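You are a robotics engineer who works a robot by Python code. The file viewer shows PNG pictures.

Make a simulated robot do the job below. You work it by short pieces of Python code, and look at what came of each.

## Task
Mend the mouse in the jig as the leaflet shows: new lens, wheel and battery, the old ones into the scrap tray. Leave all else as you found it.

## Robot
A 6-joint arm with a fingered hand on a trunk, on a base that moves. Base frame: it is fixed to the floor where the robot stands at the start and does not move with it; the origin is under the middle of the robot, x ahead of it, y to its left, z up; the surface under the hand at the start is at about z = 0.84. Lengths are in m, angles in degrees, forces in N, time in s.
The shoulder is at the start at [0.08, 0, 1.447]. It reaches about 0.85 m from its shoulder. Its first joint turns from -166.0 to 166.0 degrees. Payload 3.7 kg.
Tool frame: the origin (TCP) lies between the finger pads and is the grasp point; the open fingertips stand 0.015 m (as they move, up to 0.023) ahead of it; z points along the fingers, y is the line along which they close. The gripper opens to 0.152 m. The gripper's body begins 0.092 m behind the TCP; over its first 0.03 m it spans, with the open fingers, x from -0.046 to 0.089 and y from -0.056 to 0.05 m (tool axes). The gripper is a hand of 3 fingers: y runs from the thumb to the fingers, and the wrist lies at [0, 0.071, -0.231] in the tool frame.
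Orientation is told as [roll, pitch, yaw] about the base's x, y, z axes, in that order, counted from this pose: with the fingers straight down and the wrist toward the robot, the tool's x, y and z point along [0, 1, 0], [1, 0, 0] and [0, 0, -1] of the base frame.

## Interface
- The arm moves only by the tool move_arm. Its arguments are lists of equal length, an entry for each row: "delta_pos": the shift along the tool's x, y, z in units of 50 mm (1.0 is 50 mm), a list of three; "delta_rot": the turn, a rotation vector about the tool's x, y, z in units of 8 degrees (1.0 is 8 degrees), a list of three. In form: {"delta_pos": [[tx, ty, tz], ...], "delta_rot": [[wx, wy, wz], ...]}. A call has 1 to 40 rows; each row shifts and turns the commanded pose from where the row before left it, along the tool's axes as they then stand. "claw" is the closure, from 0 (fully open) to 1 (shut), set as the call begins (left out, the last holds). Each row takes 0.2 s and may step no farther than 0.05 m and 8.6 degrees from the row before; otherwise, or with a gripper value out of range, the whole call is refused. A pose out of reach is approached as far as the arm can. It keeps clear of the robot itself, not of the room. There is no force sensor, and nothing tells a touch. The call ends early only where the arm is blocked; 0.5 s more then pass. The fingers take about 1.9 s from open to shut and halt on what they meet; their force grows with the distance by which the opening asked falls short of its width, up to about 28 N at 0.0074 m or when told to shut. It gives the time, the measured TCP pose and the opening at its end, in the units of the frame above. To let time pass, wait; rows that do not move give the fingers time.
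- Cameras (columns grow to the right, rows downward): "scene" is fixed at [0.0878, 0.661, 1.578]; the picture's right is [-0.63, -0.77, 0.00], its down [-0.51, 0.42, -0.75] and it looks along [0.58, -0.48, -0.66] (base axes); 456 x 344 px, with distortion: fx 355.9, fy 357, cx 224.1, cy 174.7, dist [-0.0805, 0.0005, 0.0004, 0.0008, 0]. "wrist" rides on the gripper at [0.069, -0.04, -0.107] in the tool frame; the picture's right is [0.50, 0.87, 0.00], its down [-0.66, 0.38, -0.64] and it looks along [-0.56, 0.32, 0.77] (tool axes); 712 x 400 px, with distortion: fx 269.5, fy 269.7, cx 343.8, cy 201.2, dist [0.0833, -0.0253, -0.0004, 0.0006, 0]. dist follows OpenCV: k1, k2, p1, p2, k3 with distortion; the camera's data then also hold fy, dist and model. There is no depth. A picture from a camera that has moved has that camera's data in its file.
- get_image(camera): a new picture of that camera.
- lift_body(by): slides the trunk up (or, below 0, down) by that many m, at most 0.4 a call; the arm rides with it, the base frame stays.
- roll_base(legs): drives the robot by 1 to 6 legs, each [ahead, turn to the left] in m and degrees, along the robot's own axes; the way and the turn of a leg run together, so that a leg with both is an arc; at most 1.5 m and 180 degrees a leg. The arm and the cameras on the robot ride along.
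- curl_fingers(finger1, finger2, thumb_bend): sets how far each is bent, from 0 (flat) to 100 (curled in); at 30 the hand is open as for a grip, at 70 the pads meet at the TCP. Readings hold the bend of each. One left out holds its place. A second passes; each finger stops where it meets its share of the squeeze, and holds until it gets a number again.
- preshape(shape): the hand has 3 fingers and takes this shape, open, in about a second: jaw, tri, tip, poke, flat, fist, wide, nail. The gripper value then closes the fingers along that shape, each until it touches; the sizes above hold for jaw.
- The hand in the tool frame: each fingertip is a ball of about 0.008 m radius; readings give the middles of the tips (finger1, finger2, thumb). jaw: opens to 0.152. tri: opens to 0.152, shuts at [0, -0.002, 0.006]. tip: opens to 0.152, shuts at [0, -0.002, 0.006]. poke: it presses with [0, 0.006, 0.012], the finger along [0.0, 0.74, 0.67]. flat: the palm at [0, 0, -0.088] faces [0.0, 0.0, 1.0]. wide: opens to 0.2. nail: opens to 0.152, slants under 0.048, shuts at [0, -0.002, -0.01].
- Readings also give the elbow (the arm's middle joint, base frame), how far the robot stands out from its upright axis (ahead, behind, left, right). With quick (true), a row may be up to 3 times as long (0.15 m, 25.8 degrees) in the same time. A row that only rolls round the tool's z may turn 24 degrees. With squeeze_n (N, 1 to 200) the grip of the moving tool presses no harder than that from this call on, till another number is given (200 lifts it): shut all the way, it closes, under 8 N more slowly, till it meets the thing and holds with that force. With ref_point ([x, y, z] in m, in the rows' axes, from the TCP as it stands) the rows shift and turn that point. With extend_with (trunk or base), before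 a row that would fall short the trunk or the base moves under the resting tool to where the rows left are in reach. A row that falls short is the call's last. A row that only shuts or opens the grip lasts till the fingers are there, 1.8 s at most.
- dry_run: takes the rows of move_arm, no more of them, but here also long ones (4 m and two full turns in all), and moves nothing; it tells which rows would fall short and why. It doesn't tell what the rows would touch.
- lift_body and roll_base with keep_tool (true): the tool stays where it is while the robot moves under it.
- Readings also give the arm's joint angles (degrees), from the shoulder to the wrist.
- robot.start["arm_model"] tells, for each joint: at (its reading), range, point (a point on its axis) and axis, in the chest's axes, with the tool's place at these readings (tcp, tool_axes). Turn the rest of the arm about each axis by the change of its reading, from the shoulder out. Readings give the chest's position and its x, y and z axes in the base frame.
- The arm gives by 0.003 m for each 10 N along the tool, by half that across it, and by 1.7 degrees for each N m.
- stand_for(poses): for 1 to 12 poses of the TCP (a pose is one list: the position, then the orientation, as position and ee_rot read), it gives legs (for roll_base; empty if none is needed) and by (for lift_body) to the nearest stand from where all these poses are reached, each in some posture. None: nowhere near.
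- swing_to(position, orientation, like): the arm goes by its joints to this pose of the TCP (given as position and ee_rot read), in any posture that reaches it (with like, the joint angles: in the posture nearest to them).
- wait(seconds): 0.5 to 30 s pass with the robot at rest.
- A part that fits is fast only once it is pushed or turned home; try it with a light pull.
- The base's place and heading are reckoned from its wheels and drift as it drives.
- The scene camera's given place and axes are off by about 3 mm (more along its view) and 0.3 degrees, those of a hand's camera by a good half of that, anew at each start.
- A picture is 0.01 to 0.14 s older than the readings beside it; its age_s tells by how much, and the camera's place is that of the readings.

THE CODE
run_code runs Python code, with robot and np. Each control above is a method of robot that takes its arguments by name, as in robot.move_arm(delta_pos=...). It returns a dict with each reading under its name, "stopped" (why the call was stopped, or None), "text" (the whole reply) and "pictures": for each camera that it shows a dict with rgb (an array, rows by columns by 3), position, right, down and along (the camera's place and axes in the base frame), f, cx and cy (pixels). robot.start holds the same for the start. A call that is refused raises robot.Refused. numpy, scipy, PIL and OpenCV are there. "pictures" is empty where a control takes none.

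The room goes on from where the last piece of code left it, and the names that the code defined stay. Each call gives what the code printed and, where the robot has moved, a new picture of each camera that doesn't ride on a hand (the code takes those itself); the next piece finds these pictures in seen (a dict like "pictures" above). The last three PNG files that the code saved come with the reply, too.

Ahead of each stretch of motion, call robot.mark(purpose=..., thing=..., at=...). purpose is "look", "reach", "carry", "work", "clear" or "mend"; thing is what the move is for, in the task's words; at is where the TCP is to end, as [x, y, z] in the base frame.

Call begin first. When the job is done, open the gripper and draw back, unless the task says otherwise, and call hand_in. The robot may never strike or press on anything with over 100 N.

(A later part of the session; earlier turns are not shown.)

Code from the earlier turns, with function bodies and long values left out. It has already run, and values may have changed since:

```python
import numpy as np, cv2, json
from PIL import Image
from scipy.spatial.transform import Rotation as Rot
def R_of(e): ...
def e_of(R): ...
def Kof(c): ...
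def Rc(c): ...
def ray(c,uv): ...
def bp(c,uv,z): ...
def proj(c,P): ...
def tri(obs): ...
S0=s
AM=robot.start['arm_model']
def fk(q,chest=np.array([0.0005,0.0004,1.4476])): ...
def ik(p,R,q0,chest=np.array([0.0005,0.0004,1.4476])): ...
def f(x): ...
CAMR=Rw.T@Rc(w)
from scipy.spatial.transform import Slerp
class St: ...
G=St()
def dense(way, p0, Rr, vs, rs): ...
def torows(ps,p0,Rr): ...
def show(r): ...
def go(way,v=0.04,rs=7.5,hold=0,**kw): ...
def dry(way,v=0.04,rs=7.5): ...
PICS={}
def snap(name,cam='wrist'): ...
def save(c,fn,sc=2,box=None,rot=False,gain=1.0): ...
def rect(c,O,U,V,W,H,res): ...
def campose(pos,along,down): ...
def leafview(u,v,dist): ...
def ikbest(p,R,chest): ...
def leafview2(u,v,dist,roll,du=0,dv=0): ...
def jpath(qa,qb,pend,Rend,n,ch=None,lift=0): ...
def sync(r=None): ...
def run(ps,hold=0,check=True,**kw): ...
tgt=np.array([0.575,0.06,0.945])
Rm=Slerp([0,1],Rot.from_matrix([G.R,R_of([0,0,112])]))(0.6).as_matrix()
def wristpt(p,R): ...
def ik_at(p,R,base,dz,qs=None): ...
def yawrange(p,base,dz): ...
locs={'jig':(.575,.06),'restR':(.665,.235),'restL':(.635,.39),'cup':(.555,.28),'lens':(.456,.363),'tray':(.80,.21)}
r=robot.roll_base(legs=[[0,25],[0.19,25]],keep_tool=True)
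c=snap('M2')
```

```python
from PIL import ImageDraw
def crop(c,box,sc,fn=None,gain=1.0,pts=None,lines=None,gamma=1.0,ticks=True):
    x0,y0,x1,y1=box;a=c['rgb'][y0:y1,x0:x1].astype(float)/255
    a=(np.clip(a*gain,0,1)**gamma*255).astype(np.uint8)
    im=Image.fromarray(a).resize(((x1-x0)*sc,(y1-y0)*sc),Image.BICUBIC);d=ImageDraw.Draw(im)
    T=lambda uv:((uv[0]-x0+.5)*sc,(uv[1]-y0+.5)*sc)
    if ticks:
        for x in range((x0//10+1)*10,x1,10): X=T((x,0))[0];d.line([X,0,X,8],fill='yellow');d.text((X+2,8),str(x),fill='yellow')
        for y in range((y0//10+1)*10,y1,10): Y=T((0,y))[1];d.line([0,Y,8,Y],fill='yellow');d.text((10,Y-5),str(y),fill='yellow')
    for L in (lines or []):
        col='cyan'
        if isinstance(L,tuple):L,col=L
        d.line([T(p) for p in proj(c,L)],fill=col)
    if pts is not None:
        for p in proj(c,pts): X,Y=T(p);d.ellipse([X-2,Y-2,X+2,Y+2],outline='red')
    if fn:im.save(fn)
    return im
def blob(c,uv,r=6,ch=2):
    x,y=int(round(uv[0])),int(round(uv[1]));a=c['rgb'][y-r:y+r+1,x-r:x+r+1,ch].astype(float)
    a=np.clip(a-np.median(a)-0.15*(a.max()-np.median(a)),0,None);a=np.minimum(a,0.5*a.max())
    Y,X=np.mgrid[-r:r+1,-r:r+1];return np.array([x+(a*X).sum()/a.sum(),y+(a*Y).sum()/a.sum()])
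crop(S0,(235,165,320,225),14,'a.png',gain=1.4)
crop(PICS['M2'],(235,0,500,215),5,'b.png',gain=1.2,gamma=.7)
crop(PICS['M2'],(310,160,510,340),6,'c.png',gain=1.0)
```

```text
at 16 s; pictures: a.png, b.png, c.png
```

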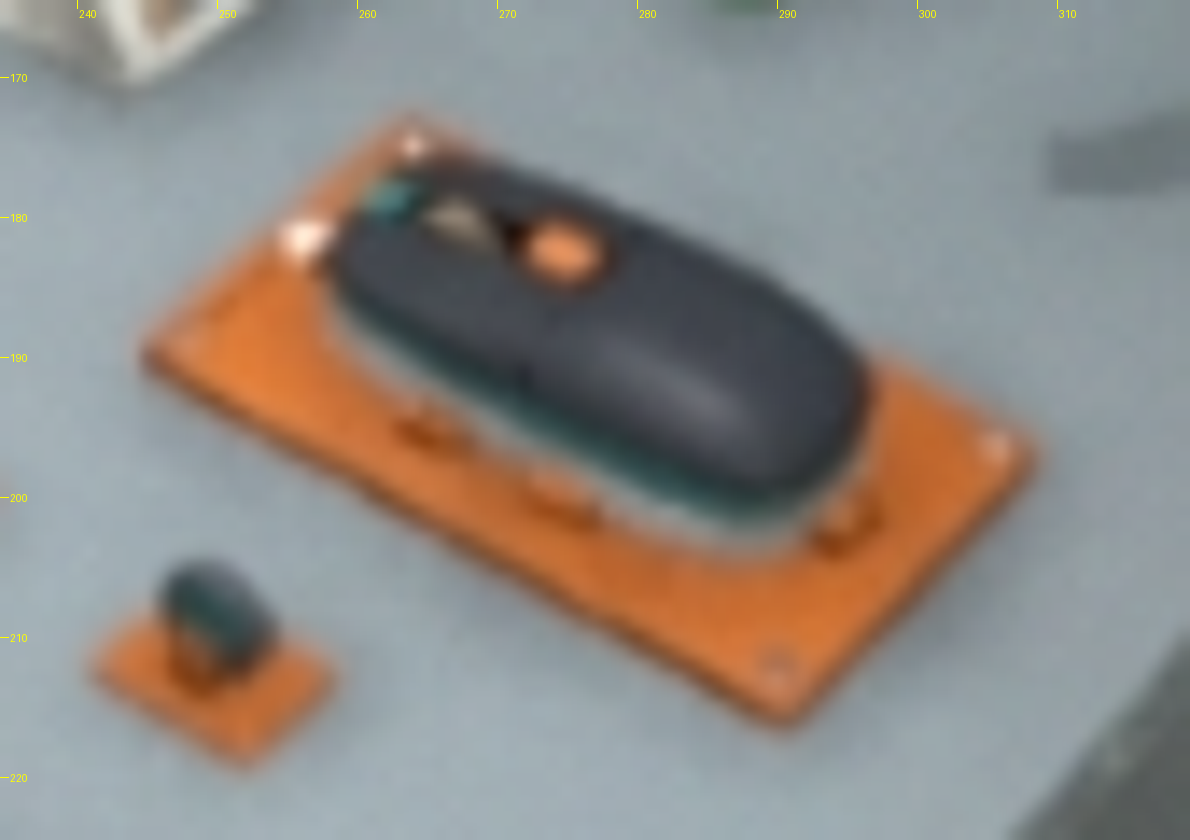

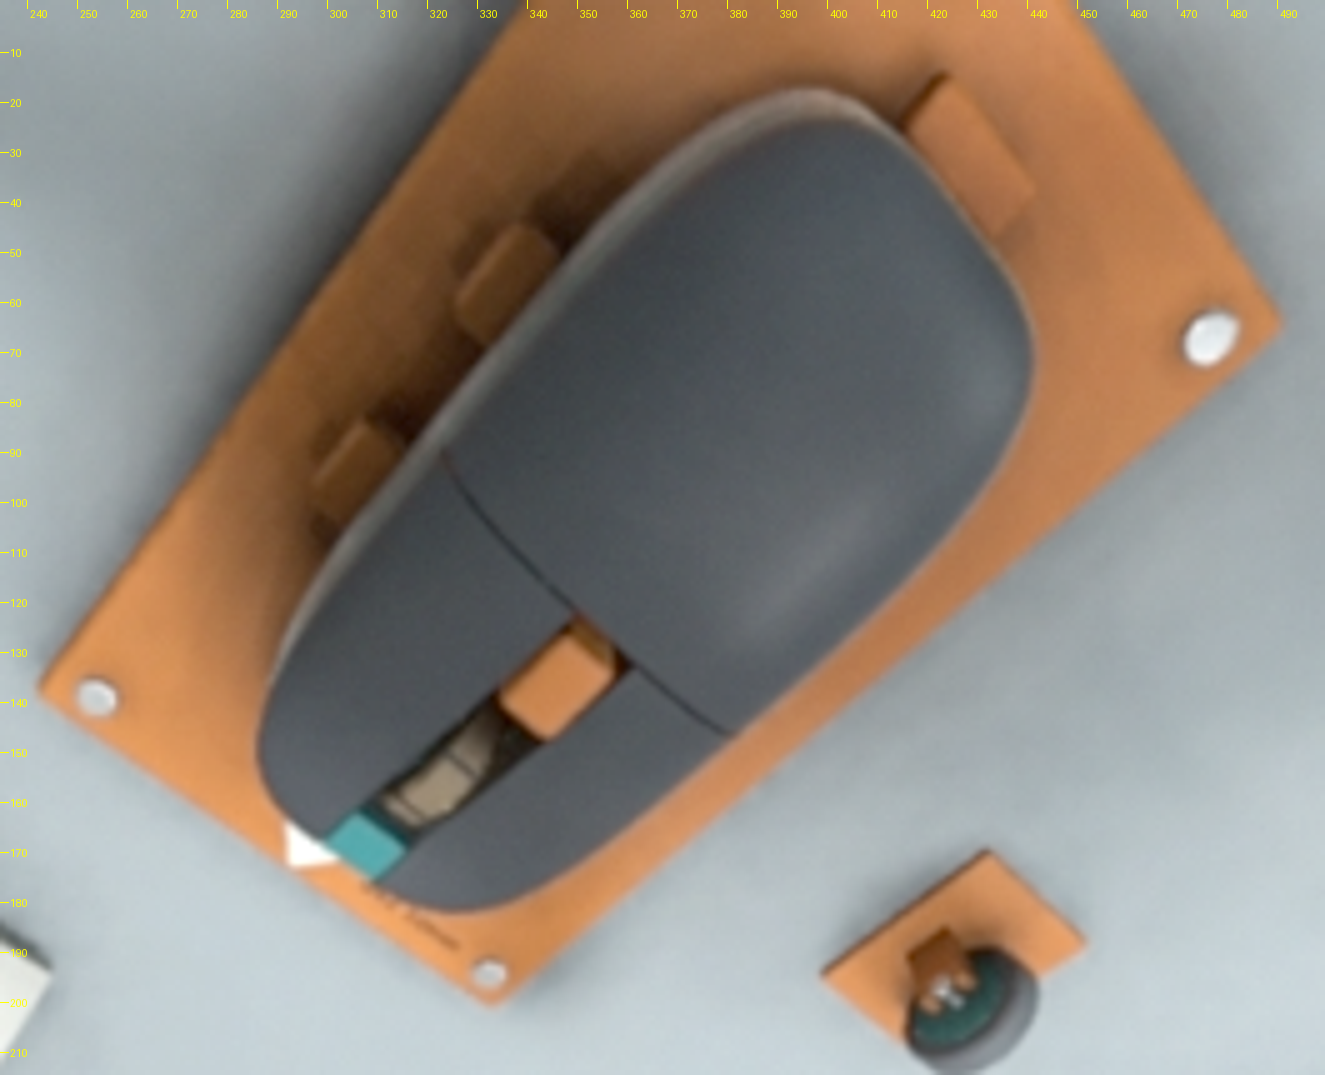

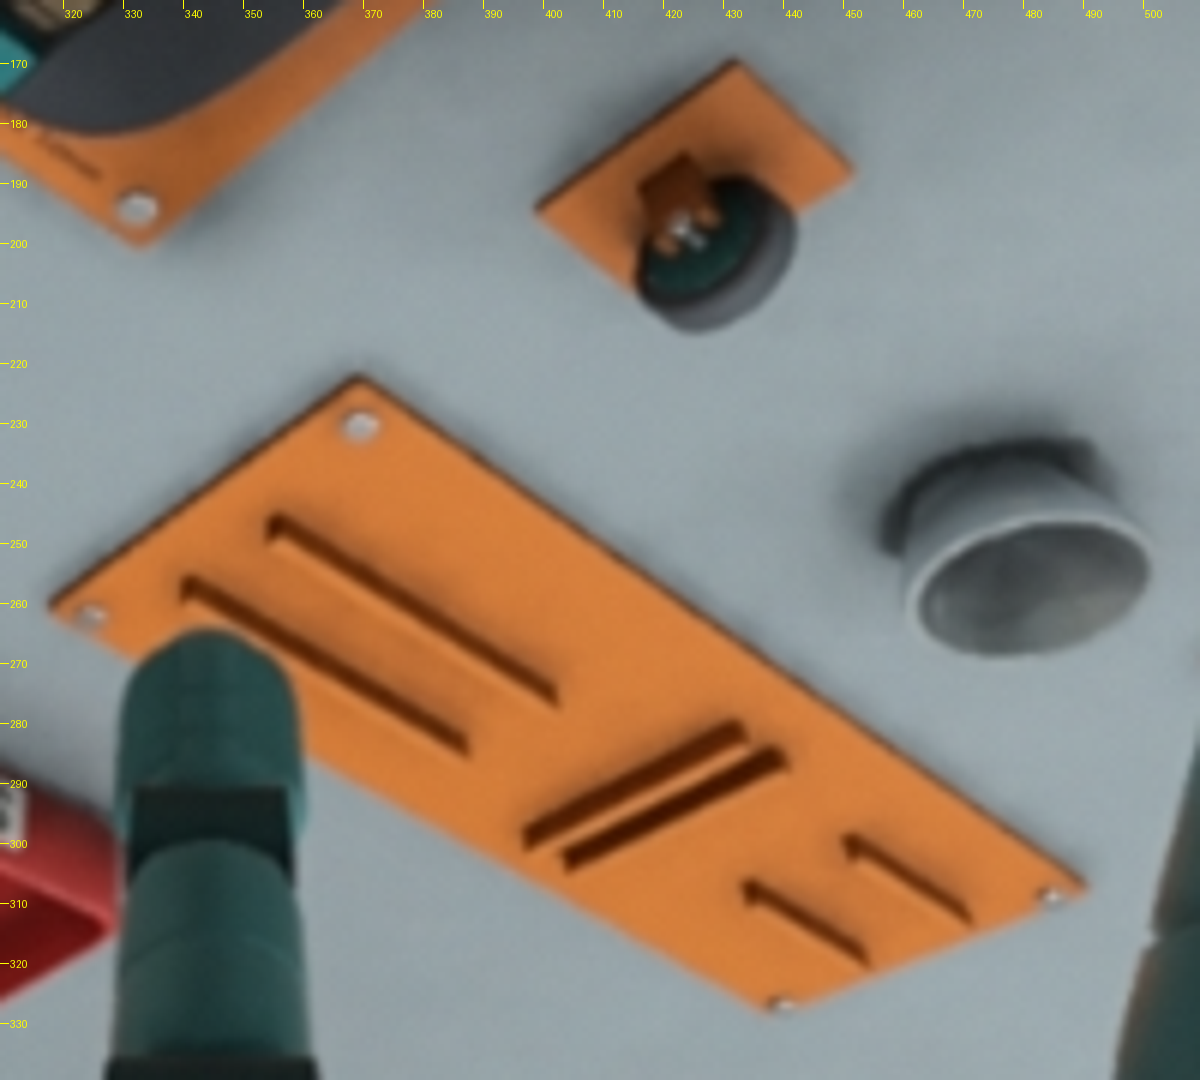

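```python
M1,M2=PICS['M1'],PICS['M2']
for nm,uw,us in [('FR',(254,139),(264,174.9)),('FL',(332.4,194),(247.6,189)),('RL',(476.6,67),(290,212)),('rest1',(369.5,230.3),(231.5,200.3)),('rest3',(484.8,308.7),(171.7,250.2))]:
    u2=blob(M2,uw,8);u1=blob(M1,(uw[0]+(1 if uw[0]<400 else -1),uw[1]+3),8)
    print(nm,u2,tri([(M2,u2),(S0,us)]),tri([(M1,u1),(S0,us)])[0],bp(M2,[u2],.847),bp(M1,[u1],.847))
print('dpi',tri([(M2,(345.8,136.5)),(S0,(274.6,182.4))]))
print('nose',tri([(M2,(307.7,168.6)),(S0,(262.4,178.5))]))
print('wheel',tri([(M2,(428.5,202)),(S0,(250.1,208.7))]))
print('seamL',tri([(M2,(381.5,146.5)),(S0,(271.8,191.5))]))
for z in [.843,.846]:
    print(z,bp(M2,[(242,137.5),(333.5,200.7),(491.3,63.7)],z))
print('rest',bp(M2,[(369,222.6),(317.5,260.7),(490.5,307.2),(437,328.3)],.843))
print('ribs bottom',bp(M2,[(356,244.8),(402,274),(341.5,255.2),(387.5,282.3),(432,279.2),(396.8,298),(438.5,283.7),(403.5,301.7),(452,298.4),(471,311),(435,305.8),(454.3,318)],.843))
```

```text
FR [251.7929 141.5789] (array([0.6511, 0.0401, 0.849 ]), [array([-0.3,  0.4]), array([0.1, 0.1])]) [0.6558 0.0363 0.8451] [[0.6519 0.0404 0.847 ]] [[0.6557 0.0362 0.847 ]]
FL [331.5902 198.6535] (array([0.6344, 0.1244, 0.8525]), [array([ 0.1, -0.1]), array([-0., -0.])]) [0.6385 0.1219 0.8496] [[0.6376 0.1279 0.847 ]] [[0.6418 0.1243 0.847 ]]
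RL [476.9943  67.5629] (array([0.4885, 0.0956, 0.8541]), [array([-2.2,  3.4]), array([0.8, 0.2])]) [0.4917 0.0929 0.85  ] [[0.4853 0.0977 0.847 ]] [[0.4901 0.0937 0.847 ]]
rest1 [370.423  226.0005] (array([0.6321, 0.1865, 0.8442]), [array([-1.2,  1.7]), array([0.5, 0.6])]) [0.6373 0.1841 0.8413] [[0.6282 0.1827 0.847 ]] [[0.6345 0.1791 0.847 ]]
rest3 [487.6339 312.1318] (array([0.5894, 0.4199, 0.8523]), [array([-0.2,  0.3]), array([0.1, 0.1])]) [0.5972 0.4187 0.8496] [[0.5906 0.4304 0.847 ]] [[0.6027 0.4298 0.847 ]]
dpi (array([0.5783, 0.0694, 0.8845]), [array([-2. ,  3.3]), array([0.7, 0.5])])
nose (array([0.6209, 0.0769, 0.8742]), [array([-1.5,  2.1]), array([0.5, 0.5])])
wheel (array([0.5633, 0.1778, 0.8605]), [array([-1.2,  1.6]), array([0.5, 0.4])])
seamL (array([0.564 , 0.0948, 0.8753]), [array([-1.2,  1.9]), array([0.5, 0.3])])
0.843 [[0.6579 0.0339 0.843 ]
 [0.6399 0.1336 0.843 ]
 [0.4761 0.1033 0.843 ]]
0.846 [[0.656  0.0334 0.846 ]
 [0.6383 0.1317 0.846 ]
 [0.4768 0.1018 0.846 ]]
rest [[0.6285 0.181  0.843 ]
 [0.7157 0.1971 0.843 ]
 [0.5838 0.4274 0.843 ]
 [0.6735 0.4435 0.843 ]]
ribs bottom [[0.6607 0.2019 0.843 ]
 [0.6461 0.2836 0.843 ]
 [0.6857 0.2067 0.843 ]
 [0.6708 0.2884 0.843 ]
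 [0.6204 0.3165 0.843 ]
 [0.6803 0.3289 0.843 ]
 [0.618  0.3308 0.843 ]
 [0.6775 0.343  0.843 ]
 [0.6184 0.3746 0.843 ]
 [0.6101 0.4223 0.843 ]
 [0.6461 0.3792 0.843 ]
 [0.638  0.428  0.843 ]]
at 16 s; pictures: none, as the robot has not moved
```

```python
def Rz(a): return Rot.from_euler('z',a,degrees=True).as_matrix()
def lookat(T,az,inc,dist,off):
    # camera at azimuth az from T, inclination inc from the vertical; axis off degrees further toward the horizon
    h=np.array([np.cos(np.radians(az)),np.sin(np.radians(az)),0]);i=np.radians(inc);j=np.radians(inc+off)
    pos=np.array(T)+dist*(h*np.sin(i)+np.array([0,0,np.cos(i)]))
    return campose(pos,-h*np.sin(j)-np.array([0,0,np.cos(j)]),[0,0,1])
V=lookat([0.555,0.05,0.865],255,58,0.175,10)
print(V[0],e_of(V[1]),V[0]+np.array(G.last['fingertips'])@V[1].T)
dry([V])
```

```text
[0.5467 0.0223 0.9015] [-24.7211 -13.5322 138.2054] [[ 0.4677  0.0078  0.8763]
 [ 0.5667  0.0964  0.9352]
 [ 0.6084 -0.0293  0.8763]]
5 every row is in reach
fingertips at the last pose, as now bent (base frame): [[0.469, 0.007, 0.877], [0.568, 0.097, 0.937], [0.61, -0.03, 0.878]]
at 16 s; pictures: scene
```

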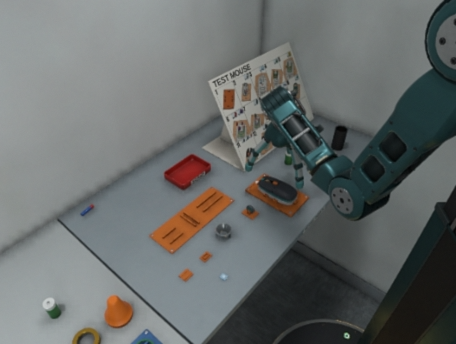

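```python
robot.mark(purpose='look',thing='mouse',at=V[0].tolist())
go([V],v=0.03,rs=7)
c=snap('M3');save(c,'a.png',2,gain=1.2)
crop(c,(220,90,480,230),6,'b.png',gain=1.3,gamma=.7)
```

```text
t 18.0 pos [0.5471, 0.0227, 0.9036] rot [-24.6, -13.6, 138.1] w 0.1518 q [88.8, 7.6, 0.0, 92.1, 17.9, -70.5, -166.5] chest 1.4474 stopped None
  err mm [0.4 0.4 2.1] deg [-0.04  0.13 -0.08] tips [[0.0727, 0.042, 0.0061], [-0.0726, 0.0414, 0.0062], [0.0, -0.0841, 0.0062]] bend [30.0, 30.0, 30.0]
at 18 s; pictures: scene, a.png, b.png
```

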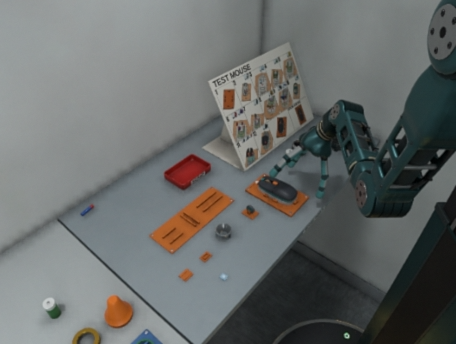

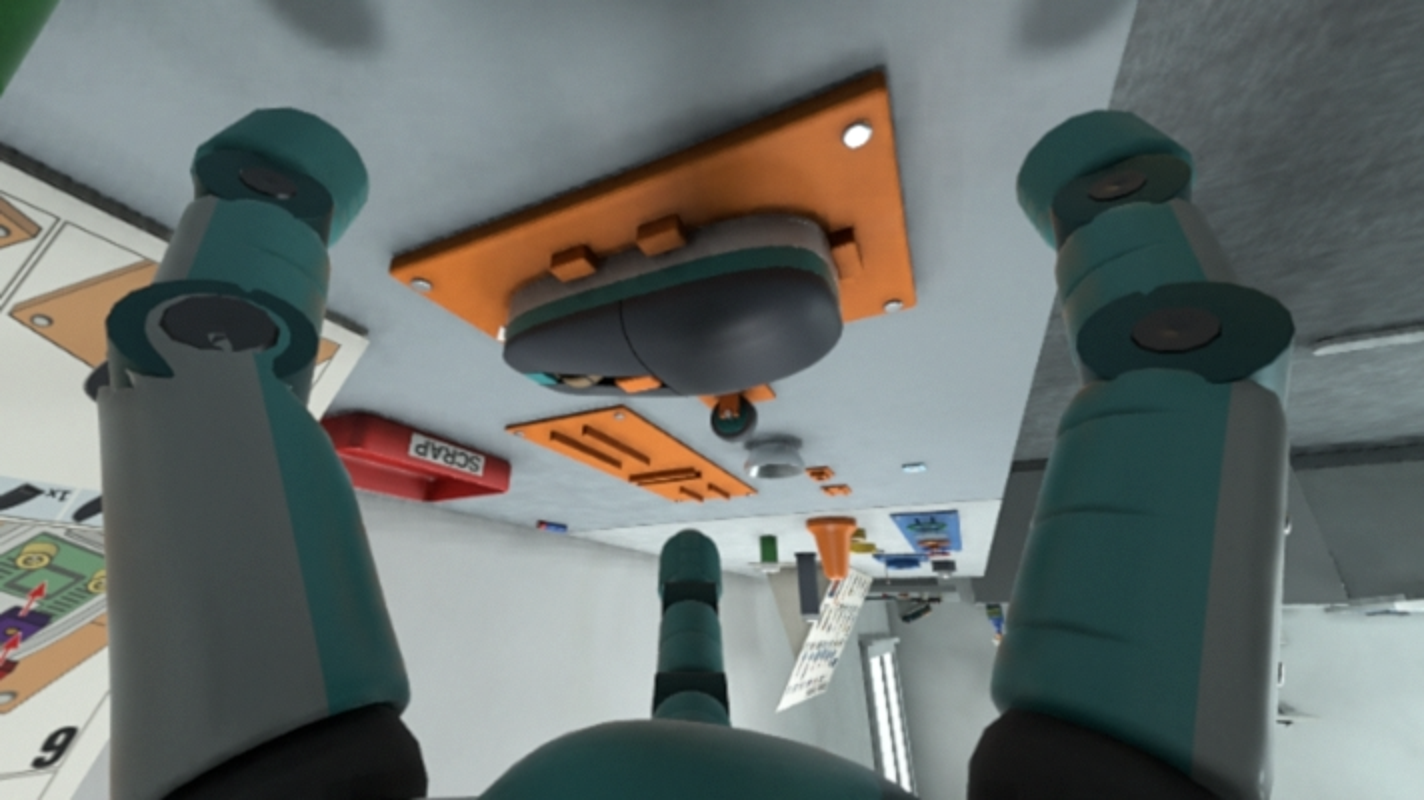

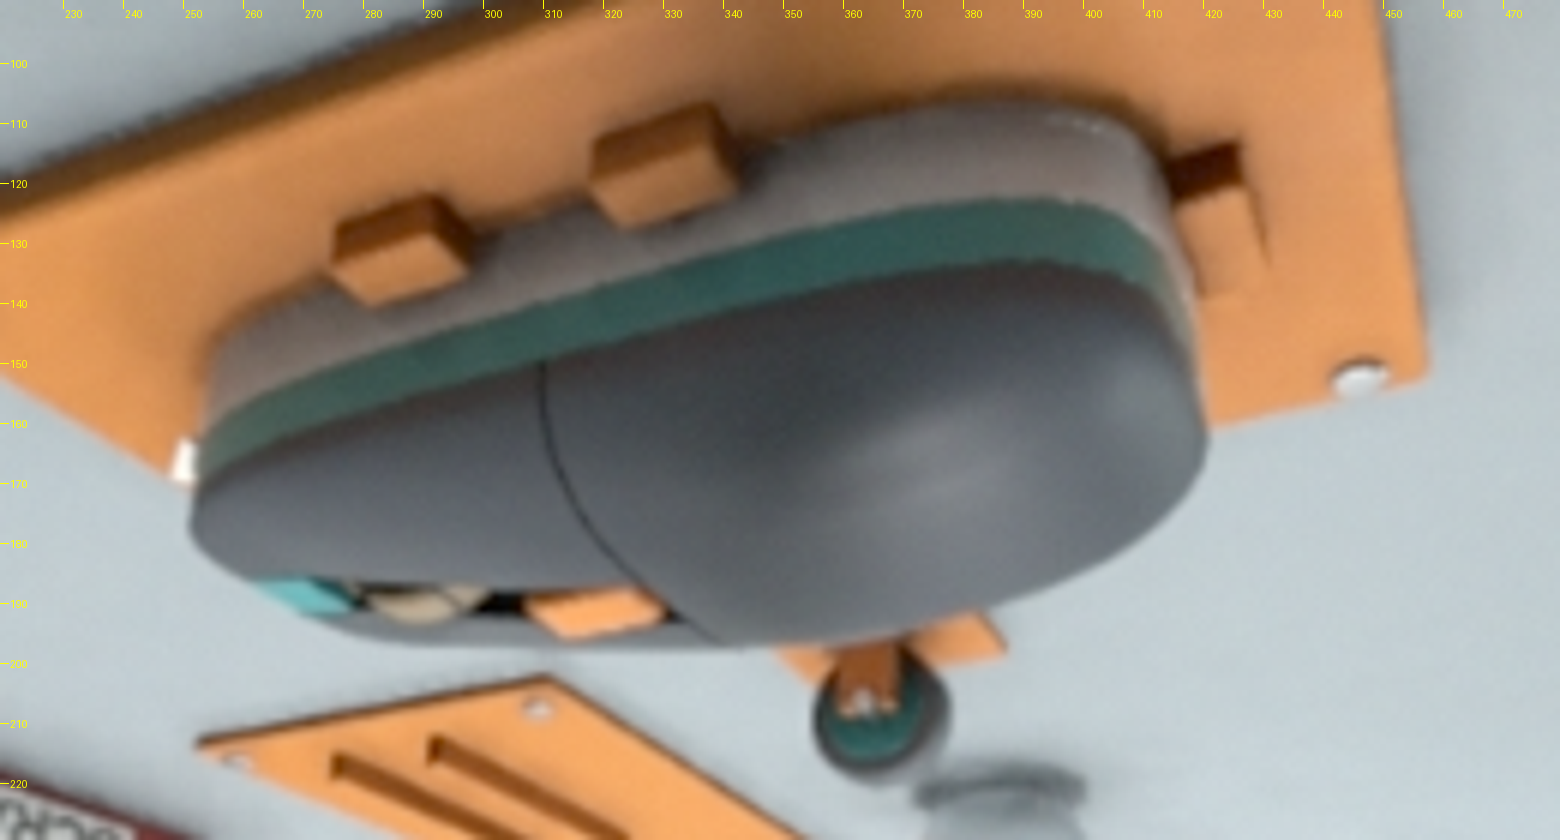

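```python
M3=PICS['M3']
F={'FRscrew':((254,139),(210.3,142.5)),'RLscrew':((476.6,67),(446.2,152.6)),'RLcorner':((491.3,63.7),(457.6,152)),'FRcorner':((242,137.5),(194.5,136)),'rest1':((369.5,230.3),(309.2,207.4)),'rest2':((324.3,262),(259,216.3)),
'dpiFR':((334,139.7),(306.3,189.7)),'dpiFL':((343.5,148),(314,196)),'dpiRR':((348.8,125.6),(324.3,186.7)),'dpiRL':((357.8,134.3),(330.3,192.4)),'seamR':((322.8,89),(310,149.5)),'wheelaxle':((423,197.7),(363.2,206.5)),'restc':((369,222.6),(311,202.8)),'rib1':((356,244.8),(292,212)),'rib1top':((354.5,249.7),(291.5,216.4)),'blk':((325.3,60),(317.6,120.3)),'blk2':((297,98.3),(274.6,134.3))}
for k,(a,b) in F.items(): print(k,*tri([(M2,a),(M3,b)]))
crop(M3,(180,20,470,260),5,'a.png',gain=1.1,gamma=.8)
crop(M3,(250,190,480,275),7,'b.png',gain=1.1)
```

```text
FRscrew [0.6497 0.0397 0.8465] [array([-0.9,  0.2]), array([ 1.1, -0.2])]
RLscrew [0.4861 0.0976 0.8462] [array([-1.3,  0.8]), array([ 1.2, -0. ])]
RLcorner [0.4772 0.1027 0.8441] [array([-1.4,  0.9]), array([ 1.2, -0. ])]
FRcorner [0.6578 0.0335 0.8441] [array([-0.7,  0.2]), array([ 0.9, -0.1])]
rest1 [0.6365 0.193  0.841 ] [array([-0.6,  0.2]), array([ 0.6, -0.1])]
rest2 [0.7127 0.2058 0.8414] [array([-0.4,  0.2]), array([ 0.4, -0.1])]
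dpiFR [0.5866 0.0675 0.8783] [array([-1.2,  0.5]), array([ 1.3, -0.2])]
dpiFL [0.5843 0.0761 0.88  ] [array([-0.8,  0.3]), array([ 0.8, -0.1])]
dpiRR [0.5721 0.0653 0.8787] [array([-1.4,  0.6]), array([ 1.5, -0.2])]
dpiRL [0.5706 0.0738 0.8796] [array([-1.2,  0.6]), array([ 1.3, -0.2])]
seamR [0.574  0.0399 0.8643] [array([-0.6,  0.3]), array([ 0.7, -0.1])]
wheelaxle [0.5655 0.175  0.8536] [array([-1. ,  0.4]), array([ 0.9, -0.1])]
restc [0.6311 0.1846 0.8387] [array([-0.4,  0.2]), array([ 0.4, -0.1])]
rib1 [0.6639 0.2044 0.8403] [array([-1.1,  0.4]), array([ 1.1, -0.2])]
rib1top [0.6655 0.2048 0.8462] [array([-0.3,  0.1]), array([ 0.3, -0.1])]
blk [0.5648 0.0294 0.8518] [array([-1.6,  0.8]), array([ 1.9, -0.2])]
blk2 [0.597  0.036  0.8513] [array([-1.3,  0.5]), array([ 1.6, -0.2])]
at 18 s; pictures: a.png, b.png
```

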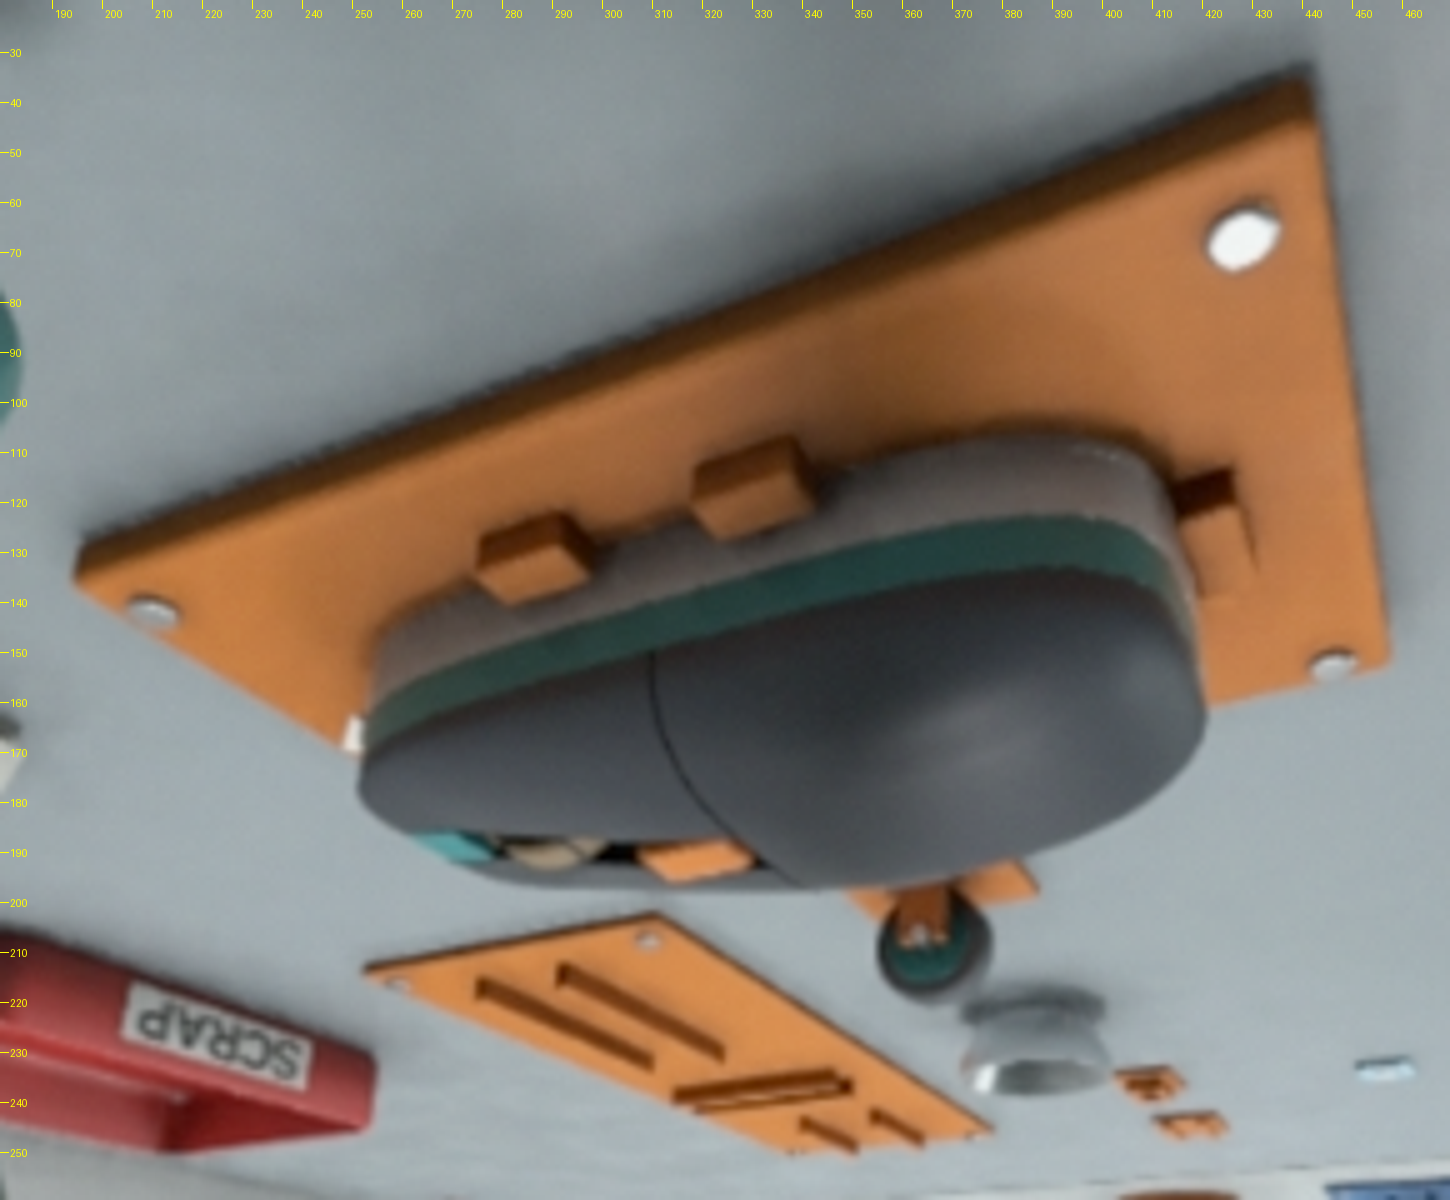

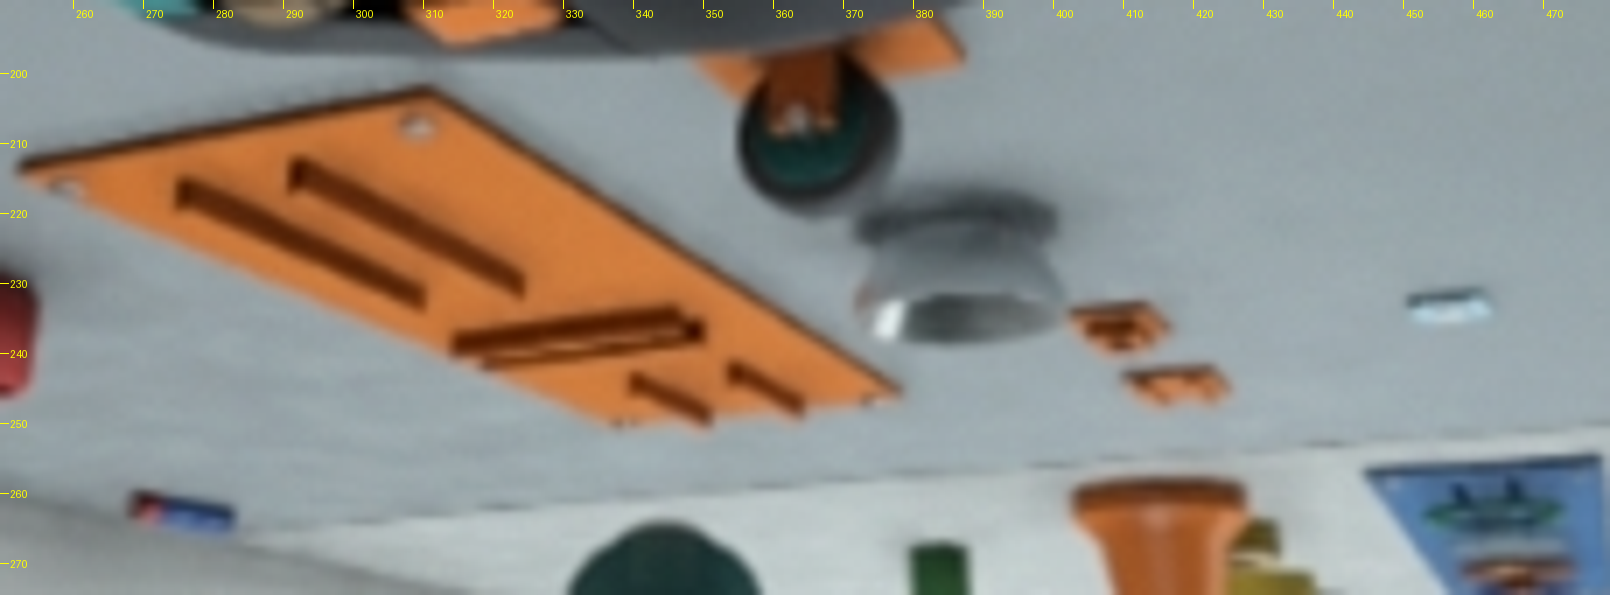

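```python
for k,c in PICS.items():
    print(k,c['tR'].T@(c['position']-c['tp']),np.degrees(Rot.from_matrix(CAMR.T@c['tR'].T@Rc(c)).as_rotvec()).round(2))
EX,EY,EZ=np.eye(3)
def screw(c,P,rad=0.0045,dbg=None):
    P=np.array(P,float)
    for it in range(4):
        a=rect(c,P-0.008*EX-0.008*EY,EX,EY,0.016,0.016,0.0001).astype(float)
        Y,X=(np.mgrid[0:160,0:160]+.5)*0.0001-0.008;rr=np.hypot(X,Y)
        b=a[...,2];top=np.percentile(b[rr<0.003],85);bg=np.median(b[(rr>0.004)&(rr<0.005)])
        wv=np.clip((b-bg)/(top-bg+1e-6)*2.5-0.75,0,1)*(rr<rad)
        if wv.sum()<50 or top-bg<25: return None
        P=P+np.array([(wv*X).sum(),(wv*Y).sum(),0])/wv.sum()
    if dbg is not None: dbg.append(a.astype(np.uint8))
    return proj(c,P)[0],np.sqrt(wv.sum()/np.pi)*0.1
OBS={}
dbg=[]
for nm,pic,uv,z in [('jFR','M2',(254,139),.846),('jFL','M2',(332.4,194),.846),('jRL','M2',(476.6,67),.846),('r1','M2',(369.5,230.3),.841),('r2','M2',(324.3,262),.841),('r3','M2',(484.8,308.7),.841),
 ('jFR','M3',(210.3,142.5),.846),('jRL','M3',(446.2,152.6),.846),('jRR','M3',(428.3,67.5),.846),('r1','M3',(309.2,207.4),.841),
 ('jFR','M1',(255,142.5),.846),('jFL','M1',(333.5,196.7),.846),('jRL','M1',(475.6,70.5),.846),('r1','M1',(370,232),.841)]:
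    o=screw(PICS[pic],bp(PICS[pic],[uv],z)[0],dbg=dbg);print(nm,pic,o)
    if o: OBS[(pic,nm)]=o[0]
Image.fromarray(np.vstack([np.hstack(dbg[:7]),np.hstack(dbg[7:14])])).save('a.png')
crop(M3,(80,40,200,200),7,'b.png',gain=1.5,pts=M3['tp']+M3['tips']@M3['tR'].T)
crop(M3,(490,40,660,200),7,'c.png',gain=1.5,pts=M3['tp']+M3['tips']@M3['tR'].T)
print(proj(M3,M3['tp']+M3['tips']@M3['tR'].T))
```

```text
L1 [ 0.0708 -0.0396 -0.107 ] [-0.18  0.29 -0.06]
L2 [ 0.0705 -0.0396 -0.1051] [-0.07  0.19 -0.05]
L3 [ 0.0711 -0.041  -0.1062] [-0.15  0.16 -0.07]
M1 [ 0.0695 -0.0409 -0.1067] [-0.05  0.12 -0.12]
M2 [ 0.07   -0.0404 -0.108 ] [-0.11  0.14 -0.12]
M3 [ 0.0711 -0.0417 -0.1061] [ 0.03  0.11 -0.12]
jFR M2 (array([253.8586, 139.275 ]), np.float64(3.103747858097104))
jFL M2 (array([332.4296, 194.5923]), np.float64(3.086851659839998))
jRL M2 (array([476.6438,  67.3823]), np.float64(3.1511810685957444))
r1 M2 (array([369.7491, 230.6438]), np.float64(3.114971519843033))
r2 M2 (array([324.3503, 263.1304]), np.float64(3.287749540346548))
r3 M2 None
jFR M3 (array([209.2155, 143.0881]), np.float64(3.5009081393408543))
jRL M3 (array([446.2608, 154.1035]), np.float64(3.4782720364856616))
jRR M3 (array([428.0583,  67.8418]), np.float64(3.1157849633019787))
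r1 M3 (array([309.4545, 208.1033]), np.float64(3.0105846372194627))
jFR M1 (array([255.0993, 142.5239]), np.float64(3.1140687701647978))
jFL M1 (array([333.2567, 196.4459]), np.float64(3.078388998885938))
jRL M1 (array([475.6552,  70.768 ]), np.float64(3.1382743082883584))
r1 M1 (array([370.3468, 232.1383]), np.float64(3.0576105530762443))
Traceback (most recent call last):
  File "code22", line 23, in <module>
    Image.fromarray(np.vstack([np.hstack(dbg[:7]),np.hstack(dbg[7:14])])).save('a.png')
                    ~~~~~~~~~^^^^^^^^^^^^^^^^^^^^^^^^^^^^^^^^^^^^^^^^^^^
ValueError: all the input array dimensions except for the concatenation axis must match exactly, but along dimension 1, the array at index 0 has size 1120 and the array at index 1 has size 960
at 18 s; pictures: none, as the robot has not moved
```

```python
CAMP=np.array([0.0693,-0.04,-0.107]);c40,s40=np.cos(np.radians(40)),np.sin(np.radians(40))
_r=np.array([.5,np.sqrt(3)/2,0]);_a=np.array([-s40*np.sqrt(3)/2,s40*.5,c40]);CAMR=np.array([_r,np.cross(_a,_r),_a]).T
def toolcam(c,dp=np.zeros(3),dr=np.zeros(3)):
    d=dict(c);R=CAMR@Rot.from_rotvec(dr).as_matrix();d['position']=CAMP+dp;d['right'],d['down'],d['along']=R.T;return d
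def ball(P,c,r=0.008):
    v=np.array(P)-c['position'];v/=np.linalg.norm(v);a=np.cross(v,[0,0,1.]);a/=np.linalg.norm(a);b=np.cross(v,a);t=np.linspace(0,2*np.pi,40)
    return P+r*(np.cos(t)[:,None]*a+np.sin(t)[:,None]*b)
T=toolcam(M3);L=[ball(p,T) for p in M3['tips']]
print(proj(T,M3['tips']))
i1=crop(T,(80,40,200,200),6,gain=1.5,lines=L);i2=crop(T,(495,40,615,200),6,gain=1.5,lines=L)
Image.fromarray(np.hstack([i1,i2])).save('a.png')
crop(toolcam(PICS['L1']),(300,250,390,370),8,'b.png',gain=1.6,lines=L)
```

```text
[[527.5111  91.0909]
 [343.1685 275.4974]
 [160.2425  90.9265]]
at 18 s; pictures: a.png, b.png
```

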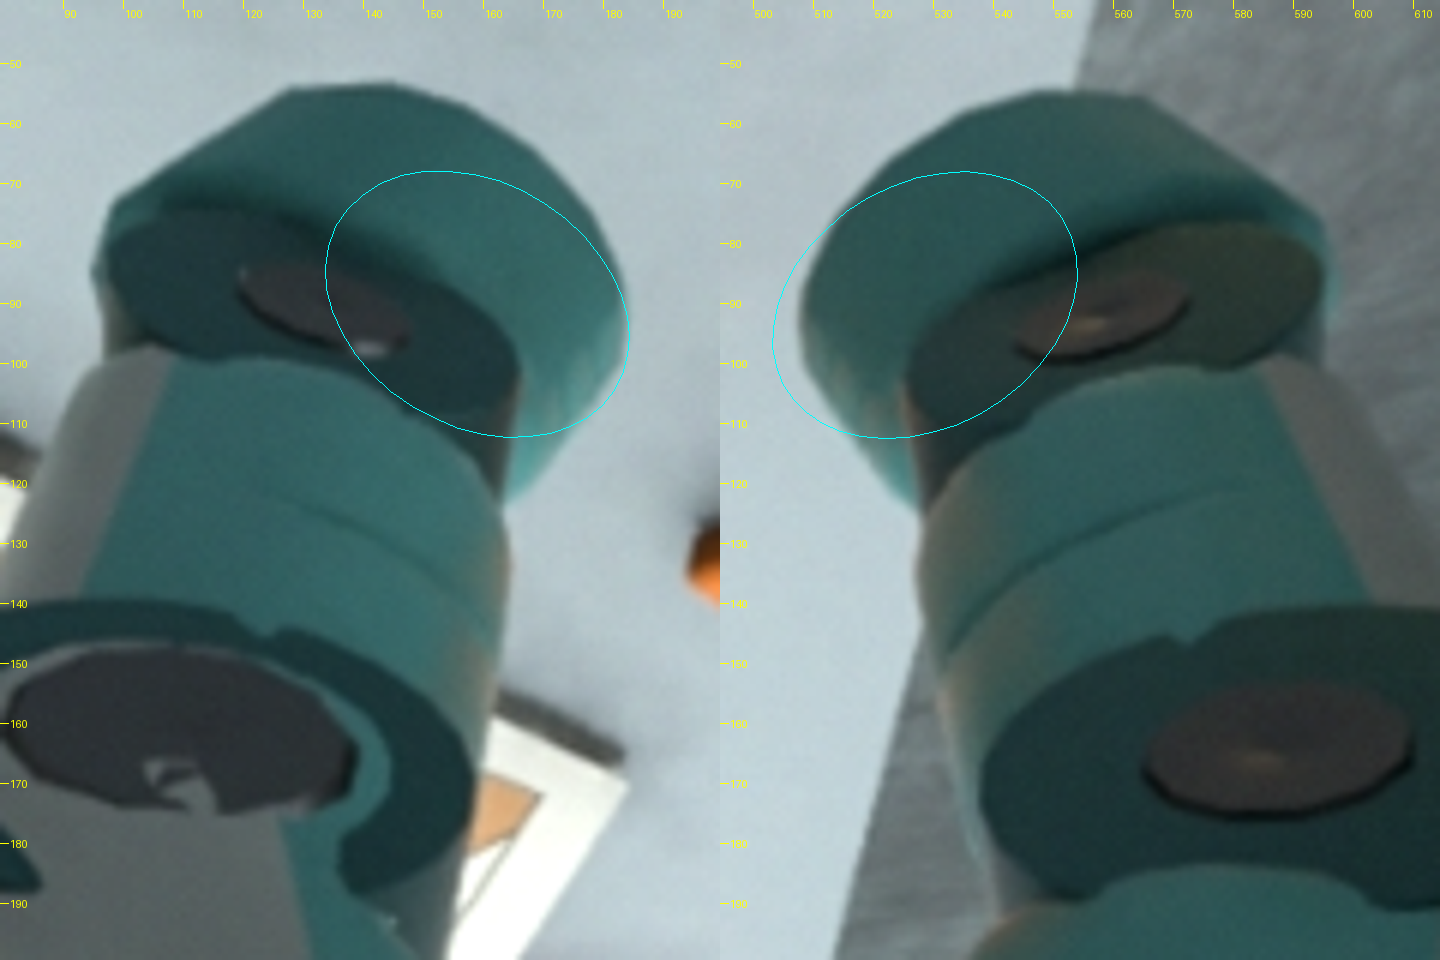

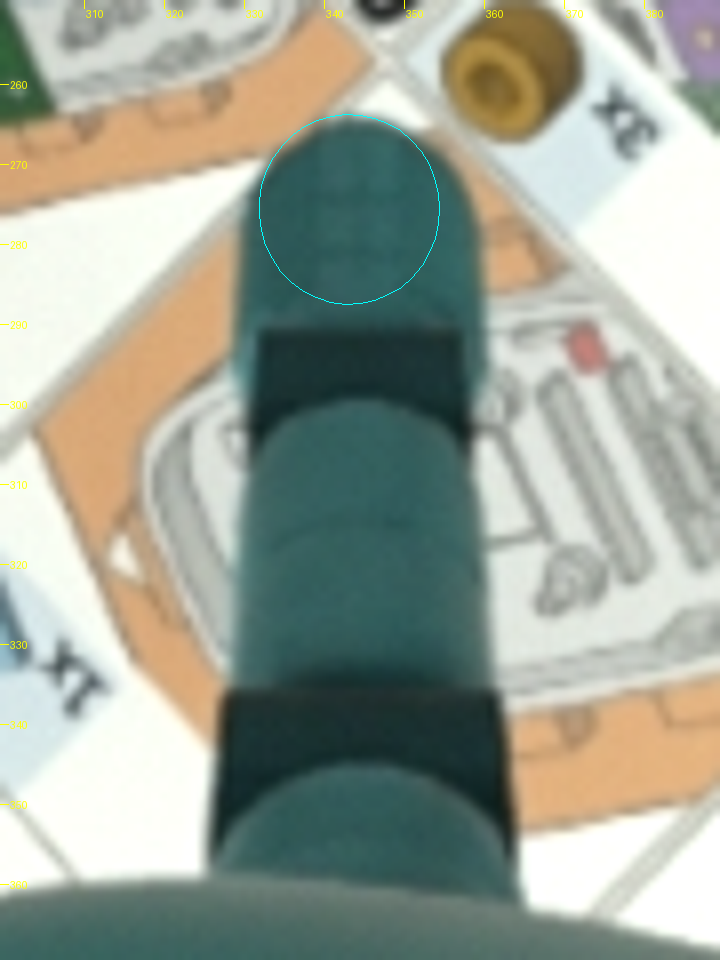

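```python
MO=np.array([0.5675,0.0681,0]);MA=10.4
def m2b(p): return np.array(p,float)@Rz(MA).T+MO
def b2m(p): return (np.array(p,float)-MO)@Rz(MA)
def onplane(c,uv,P,n):
    d=ray(c,uv);o=c['position'];return o+d*(((np.array(P)-o)@n)/(d@n))[:,None]
ES,ET=Rz(MA)[:,0],Rz(MA)[:,1]
seam3=[(310,149.5),(309.8,155),(310,160),(311,165),(313,170),(316,175),(320,180),(325,185.5),(332,192),(339,197)]
print(b2m(onplane(M3,seam3,m2b([0.0013,0,0]),ES)))
seam2=[(322.8,89),(326,96),(333,105),(341,113.5),(349,121.5),(361,132.5),(370,140),(376,144),(381.5,146.5)]
print(b2m(onplane(M2,seam2,m2b([0.0013,0,0]),ES)))
print('cover bottom',b2m(bp(M3,[(310,149.5),(330,144),(350,138.5),(370,134),(390,132.4),(400,133.3),(410,138),(415,145),(290,155),(270,161.5),(255,169)],0.8643)))
print('frame bottom',b2m(onplane(M3,[(310,139.5),(330,133.7),(300,117+5)],m2b([0,-0.0289,0]),ET)))
def topview(c,z,s0,s1,t0,t1,res=0.00012,fn=None,gain=1.2,gamma=.75,lines=None,step=0.01):
    a=rect(c,m2b([s1,t1,z]),-ET,-ES,t1-t0,s1-s0,res).astype(float)/255
    im=Image.fromarray((np.clip(a*gain,0,1)**gamma*255).astype(np.uint8));d=ImageDraw.Draw(im)
    T=lambda s_,t_:((t1-t_)/res,(s1-s_)/res)
    for s_ in np.arange(np.ceil(s0/step)*step,s1,step):
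        for t_ in np.arange(np.ceil(t0/step)*step,t1,step):
            x,y=T(s_,t_);d.line([x-3,y,x+3,y],fill='yellow');d.line([x,y-3,x,y+3],fill='yellow')
        d.text((2,T(s_,0)[1]-5),'%.0f'%(s_*1000),fill='yellow')
    for t_ in np.arange(np.ceil(t0/step)*step,t1,step): d.text((T(0,t_)[0]-6,2),'%.0f'%(t_*1000),fill='yellow')
    for L in (lines or []):
        col='cyan'
        if isinstance(L,tuple):L,col=L
        d.line([T(*b2m(bp(c,[u],z)[0])[:2]) for u in proj(c,m2b(L))],fill=col)
    if fn: im.save(fn)
    return im
Image.fromarray(np.hstack([topview(M2,.8643,-.075,.075,-.045,.045,.00014),topview(M3,.8643,-.075,.075,-.045,.045,.00014)])).save('a.png')
```

```text
[[ 0.0013 -0.0297  0.8648]
 [ 0.0013 -0.0297  0.8687]
 [ 0.0013 -0.0292  0.872 ]
 [ 0.0013 -0.0278  0.8748]
 [ 0.0013 -0.0252  0.8771]
 [ 0.0013 -0.0215  0.8788]
 [ 0.0013 -0.0163  0.88  ]
 [ 0.0013 -0.0096  0.8811]
 [ 0.0013  0.0005  0.8818]
 [ 0.0013  0.0116  0.8813]]
[[ 0.0013 -0.0285  0.8629]
 [ 0.0013 -0.0253  0.8698]
 [ 0.0013 -0.0191  0.8741]
 [ 0.0013 -0.0119  0.8761]
 [ 0.0013 -0.0047  0.8774]
 [ 0.0013  0.0067  0.8779]
 [ 0.0013  0.0158  0.877 ]
 [ 0.0013  0.0223  0.8746]
 [ 0.0013  0.0289  0.8702]]
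cover bottom [[ 0.0017 -0.0291  0.8643]
 [-0.0125 -0.029   0.8643]
 [-0.0259 -0.029   0.8643]
 [-0.038  -0.028   0.8643]
 [-0.0488 -0.0244  0.8643]
 [-0.0536 -0.0211  0.8643]
 [-0.0578 -0.014   0.8643]
 [-0.0589 -0.0055  0.8643]
 [ 0.017  -0.0291  0.8643]
 [ 0.0342 -0.0279  0.8643]
 [ 0.0507 -0.0241  0.8643]]
frame bottom [[ 0.0022 -0.0289  0.8566]
 [-0.0123 -0.0289  0.8567]
 [ 0.011  -0.0289  0.8401]]
at 18 s; pictures: a.png
```

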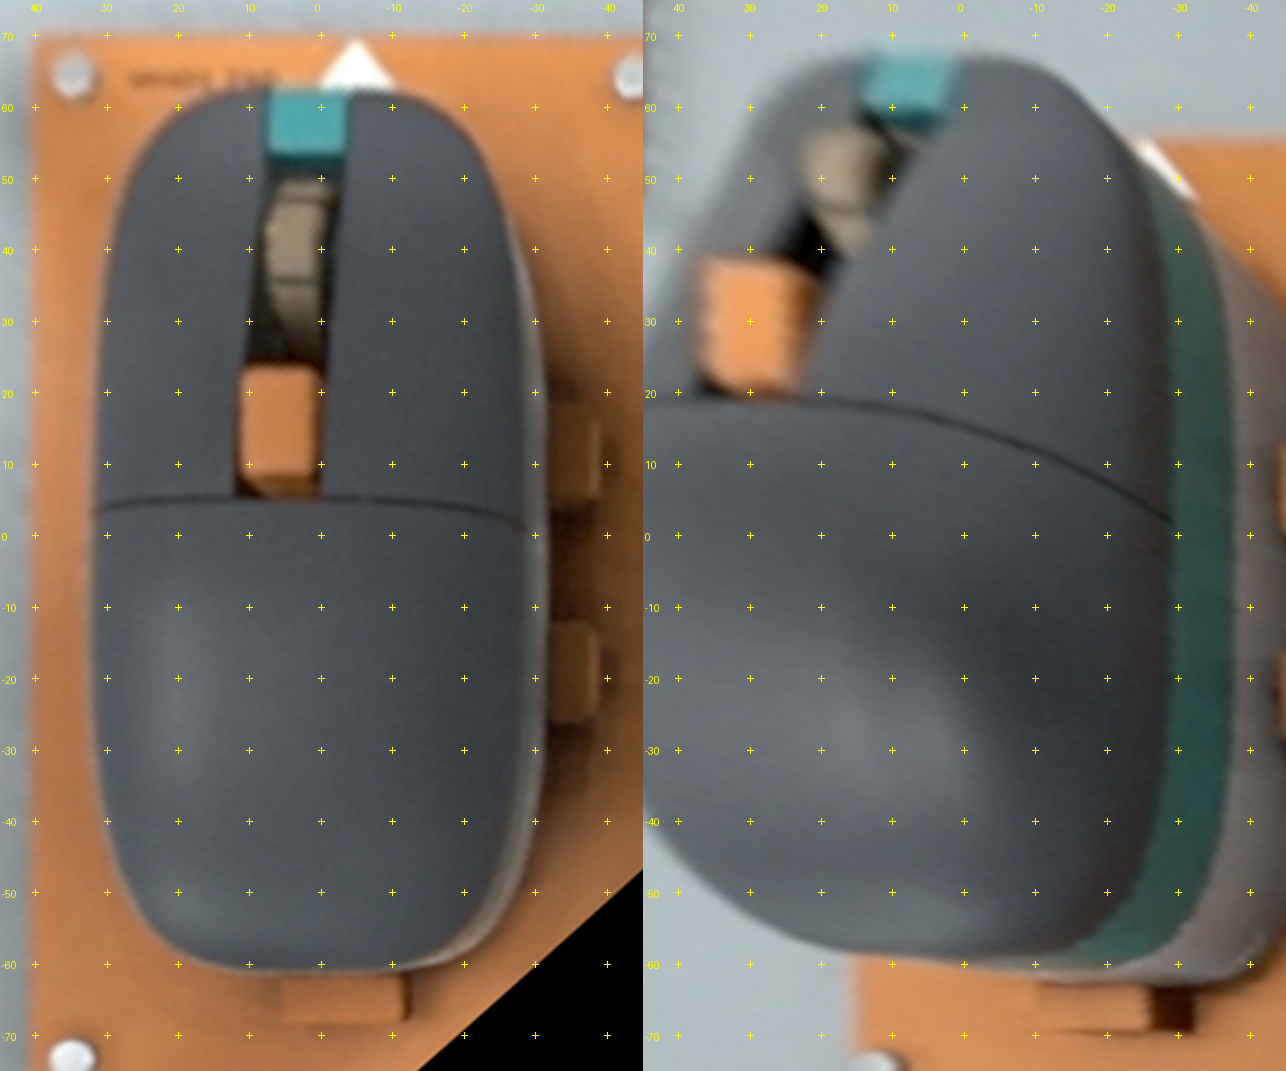

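```python
def est(r,c=None):
    p=np.array(r['position']);R=R_of(r['ee_rot'])
    if c is None: return p,R
    R2=Rc(c)@CAMR.T;Rm=Rot.from_matrix([R,R2]).mean().as_matrix();return (p+c['position']-Rm@CAMP)/2,Rm
FT=[]
def logf(r):
    for b,t in zip(r['bend'],r['fingertips']): FT.append((r['shape'],b,np.hypot(t[0],t[1]),t[2]))
    print([(b,round(np.hypot(t[0],t[1]),4),t[2]) for b,t in zip(r['bend'],r['fingertips'])])
def curl(f1=None,f2=None,th=None):
    kw={k:float(v) for k,v in (('finger1',f1),('finger2',f2),('thumb_bend',th)) if v is not None}
    r=robot.curl_fingers(**kw);G.last=r;show(r);logf(r);return r
def RM(a): return R_of([0,0,MA+a])
H=m2b([-0.026,0.0288,0.915])
robot.mark(purpose='reach',thing='mouse cover',at=H.tolist())
Rm=Slerp([0,1],Rot.from_matrix([G.R,RM(90)]))(0.5).as_matrix()
r=go([((G.p+H)/2+[0,0,0.012],Rm),(H,RM(90))],claw=0.15,squeeze_n=14);logf(r)
c=snap('C0');save(c,'a.png',2,gain=1.2)
```

```text
t 19.7 pos [0.5388, 0.0917, 0.9178] rot [-0.2, 0.0, 100.2] w 0.1259 q [53.4, 4.9, 0.0, 101.0, -38.7, -93.7, -110.0] chest 1.4474 stopped None
  err mm [ 2.1 -0.   2.8] deg [ 0.04 -0.2  -0.2 ] tips [[0.06, 0.0354, 0.0068], [-0.0605, 0.0346, 0.0069], [-0.0002, -0.0708, 0.0061]] bend [38.0, 38.0, 37.0]
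[(38.0, np.float64(0.0697), 0.0068), (38.0, np.float64(0.0697), 0.0069), (37.0, np.float64(0.0708), 0.0061)]
at 20 s; pictures: scene, a.png
```

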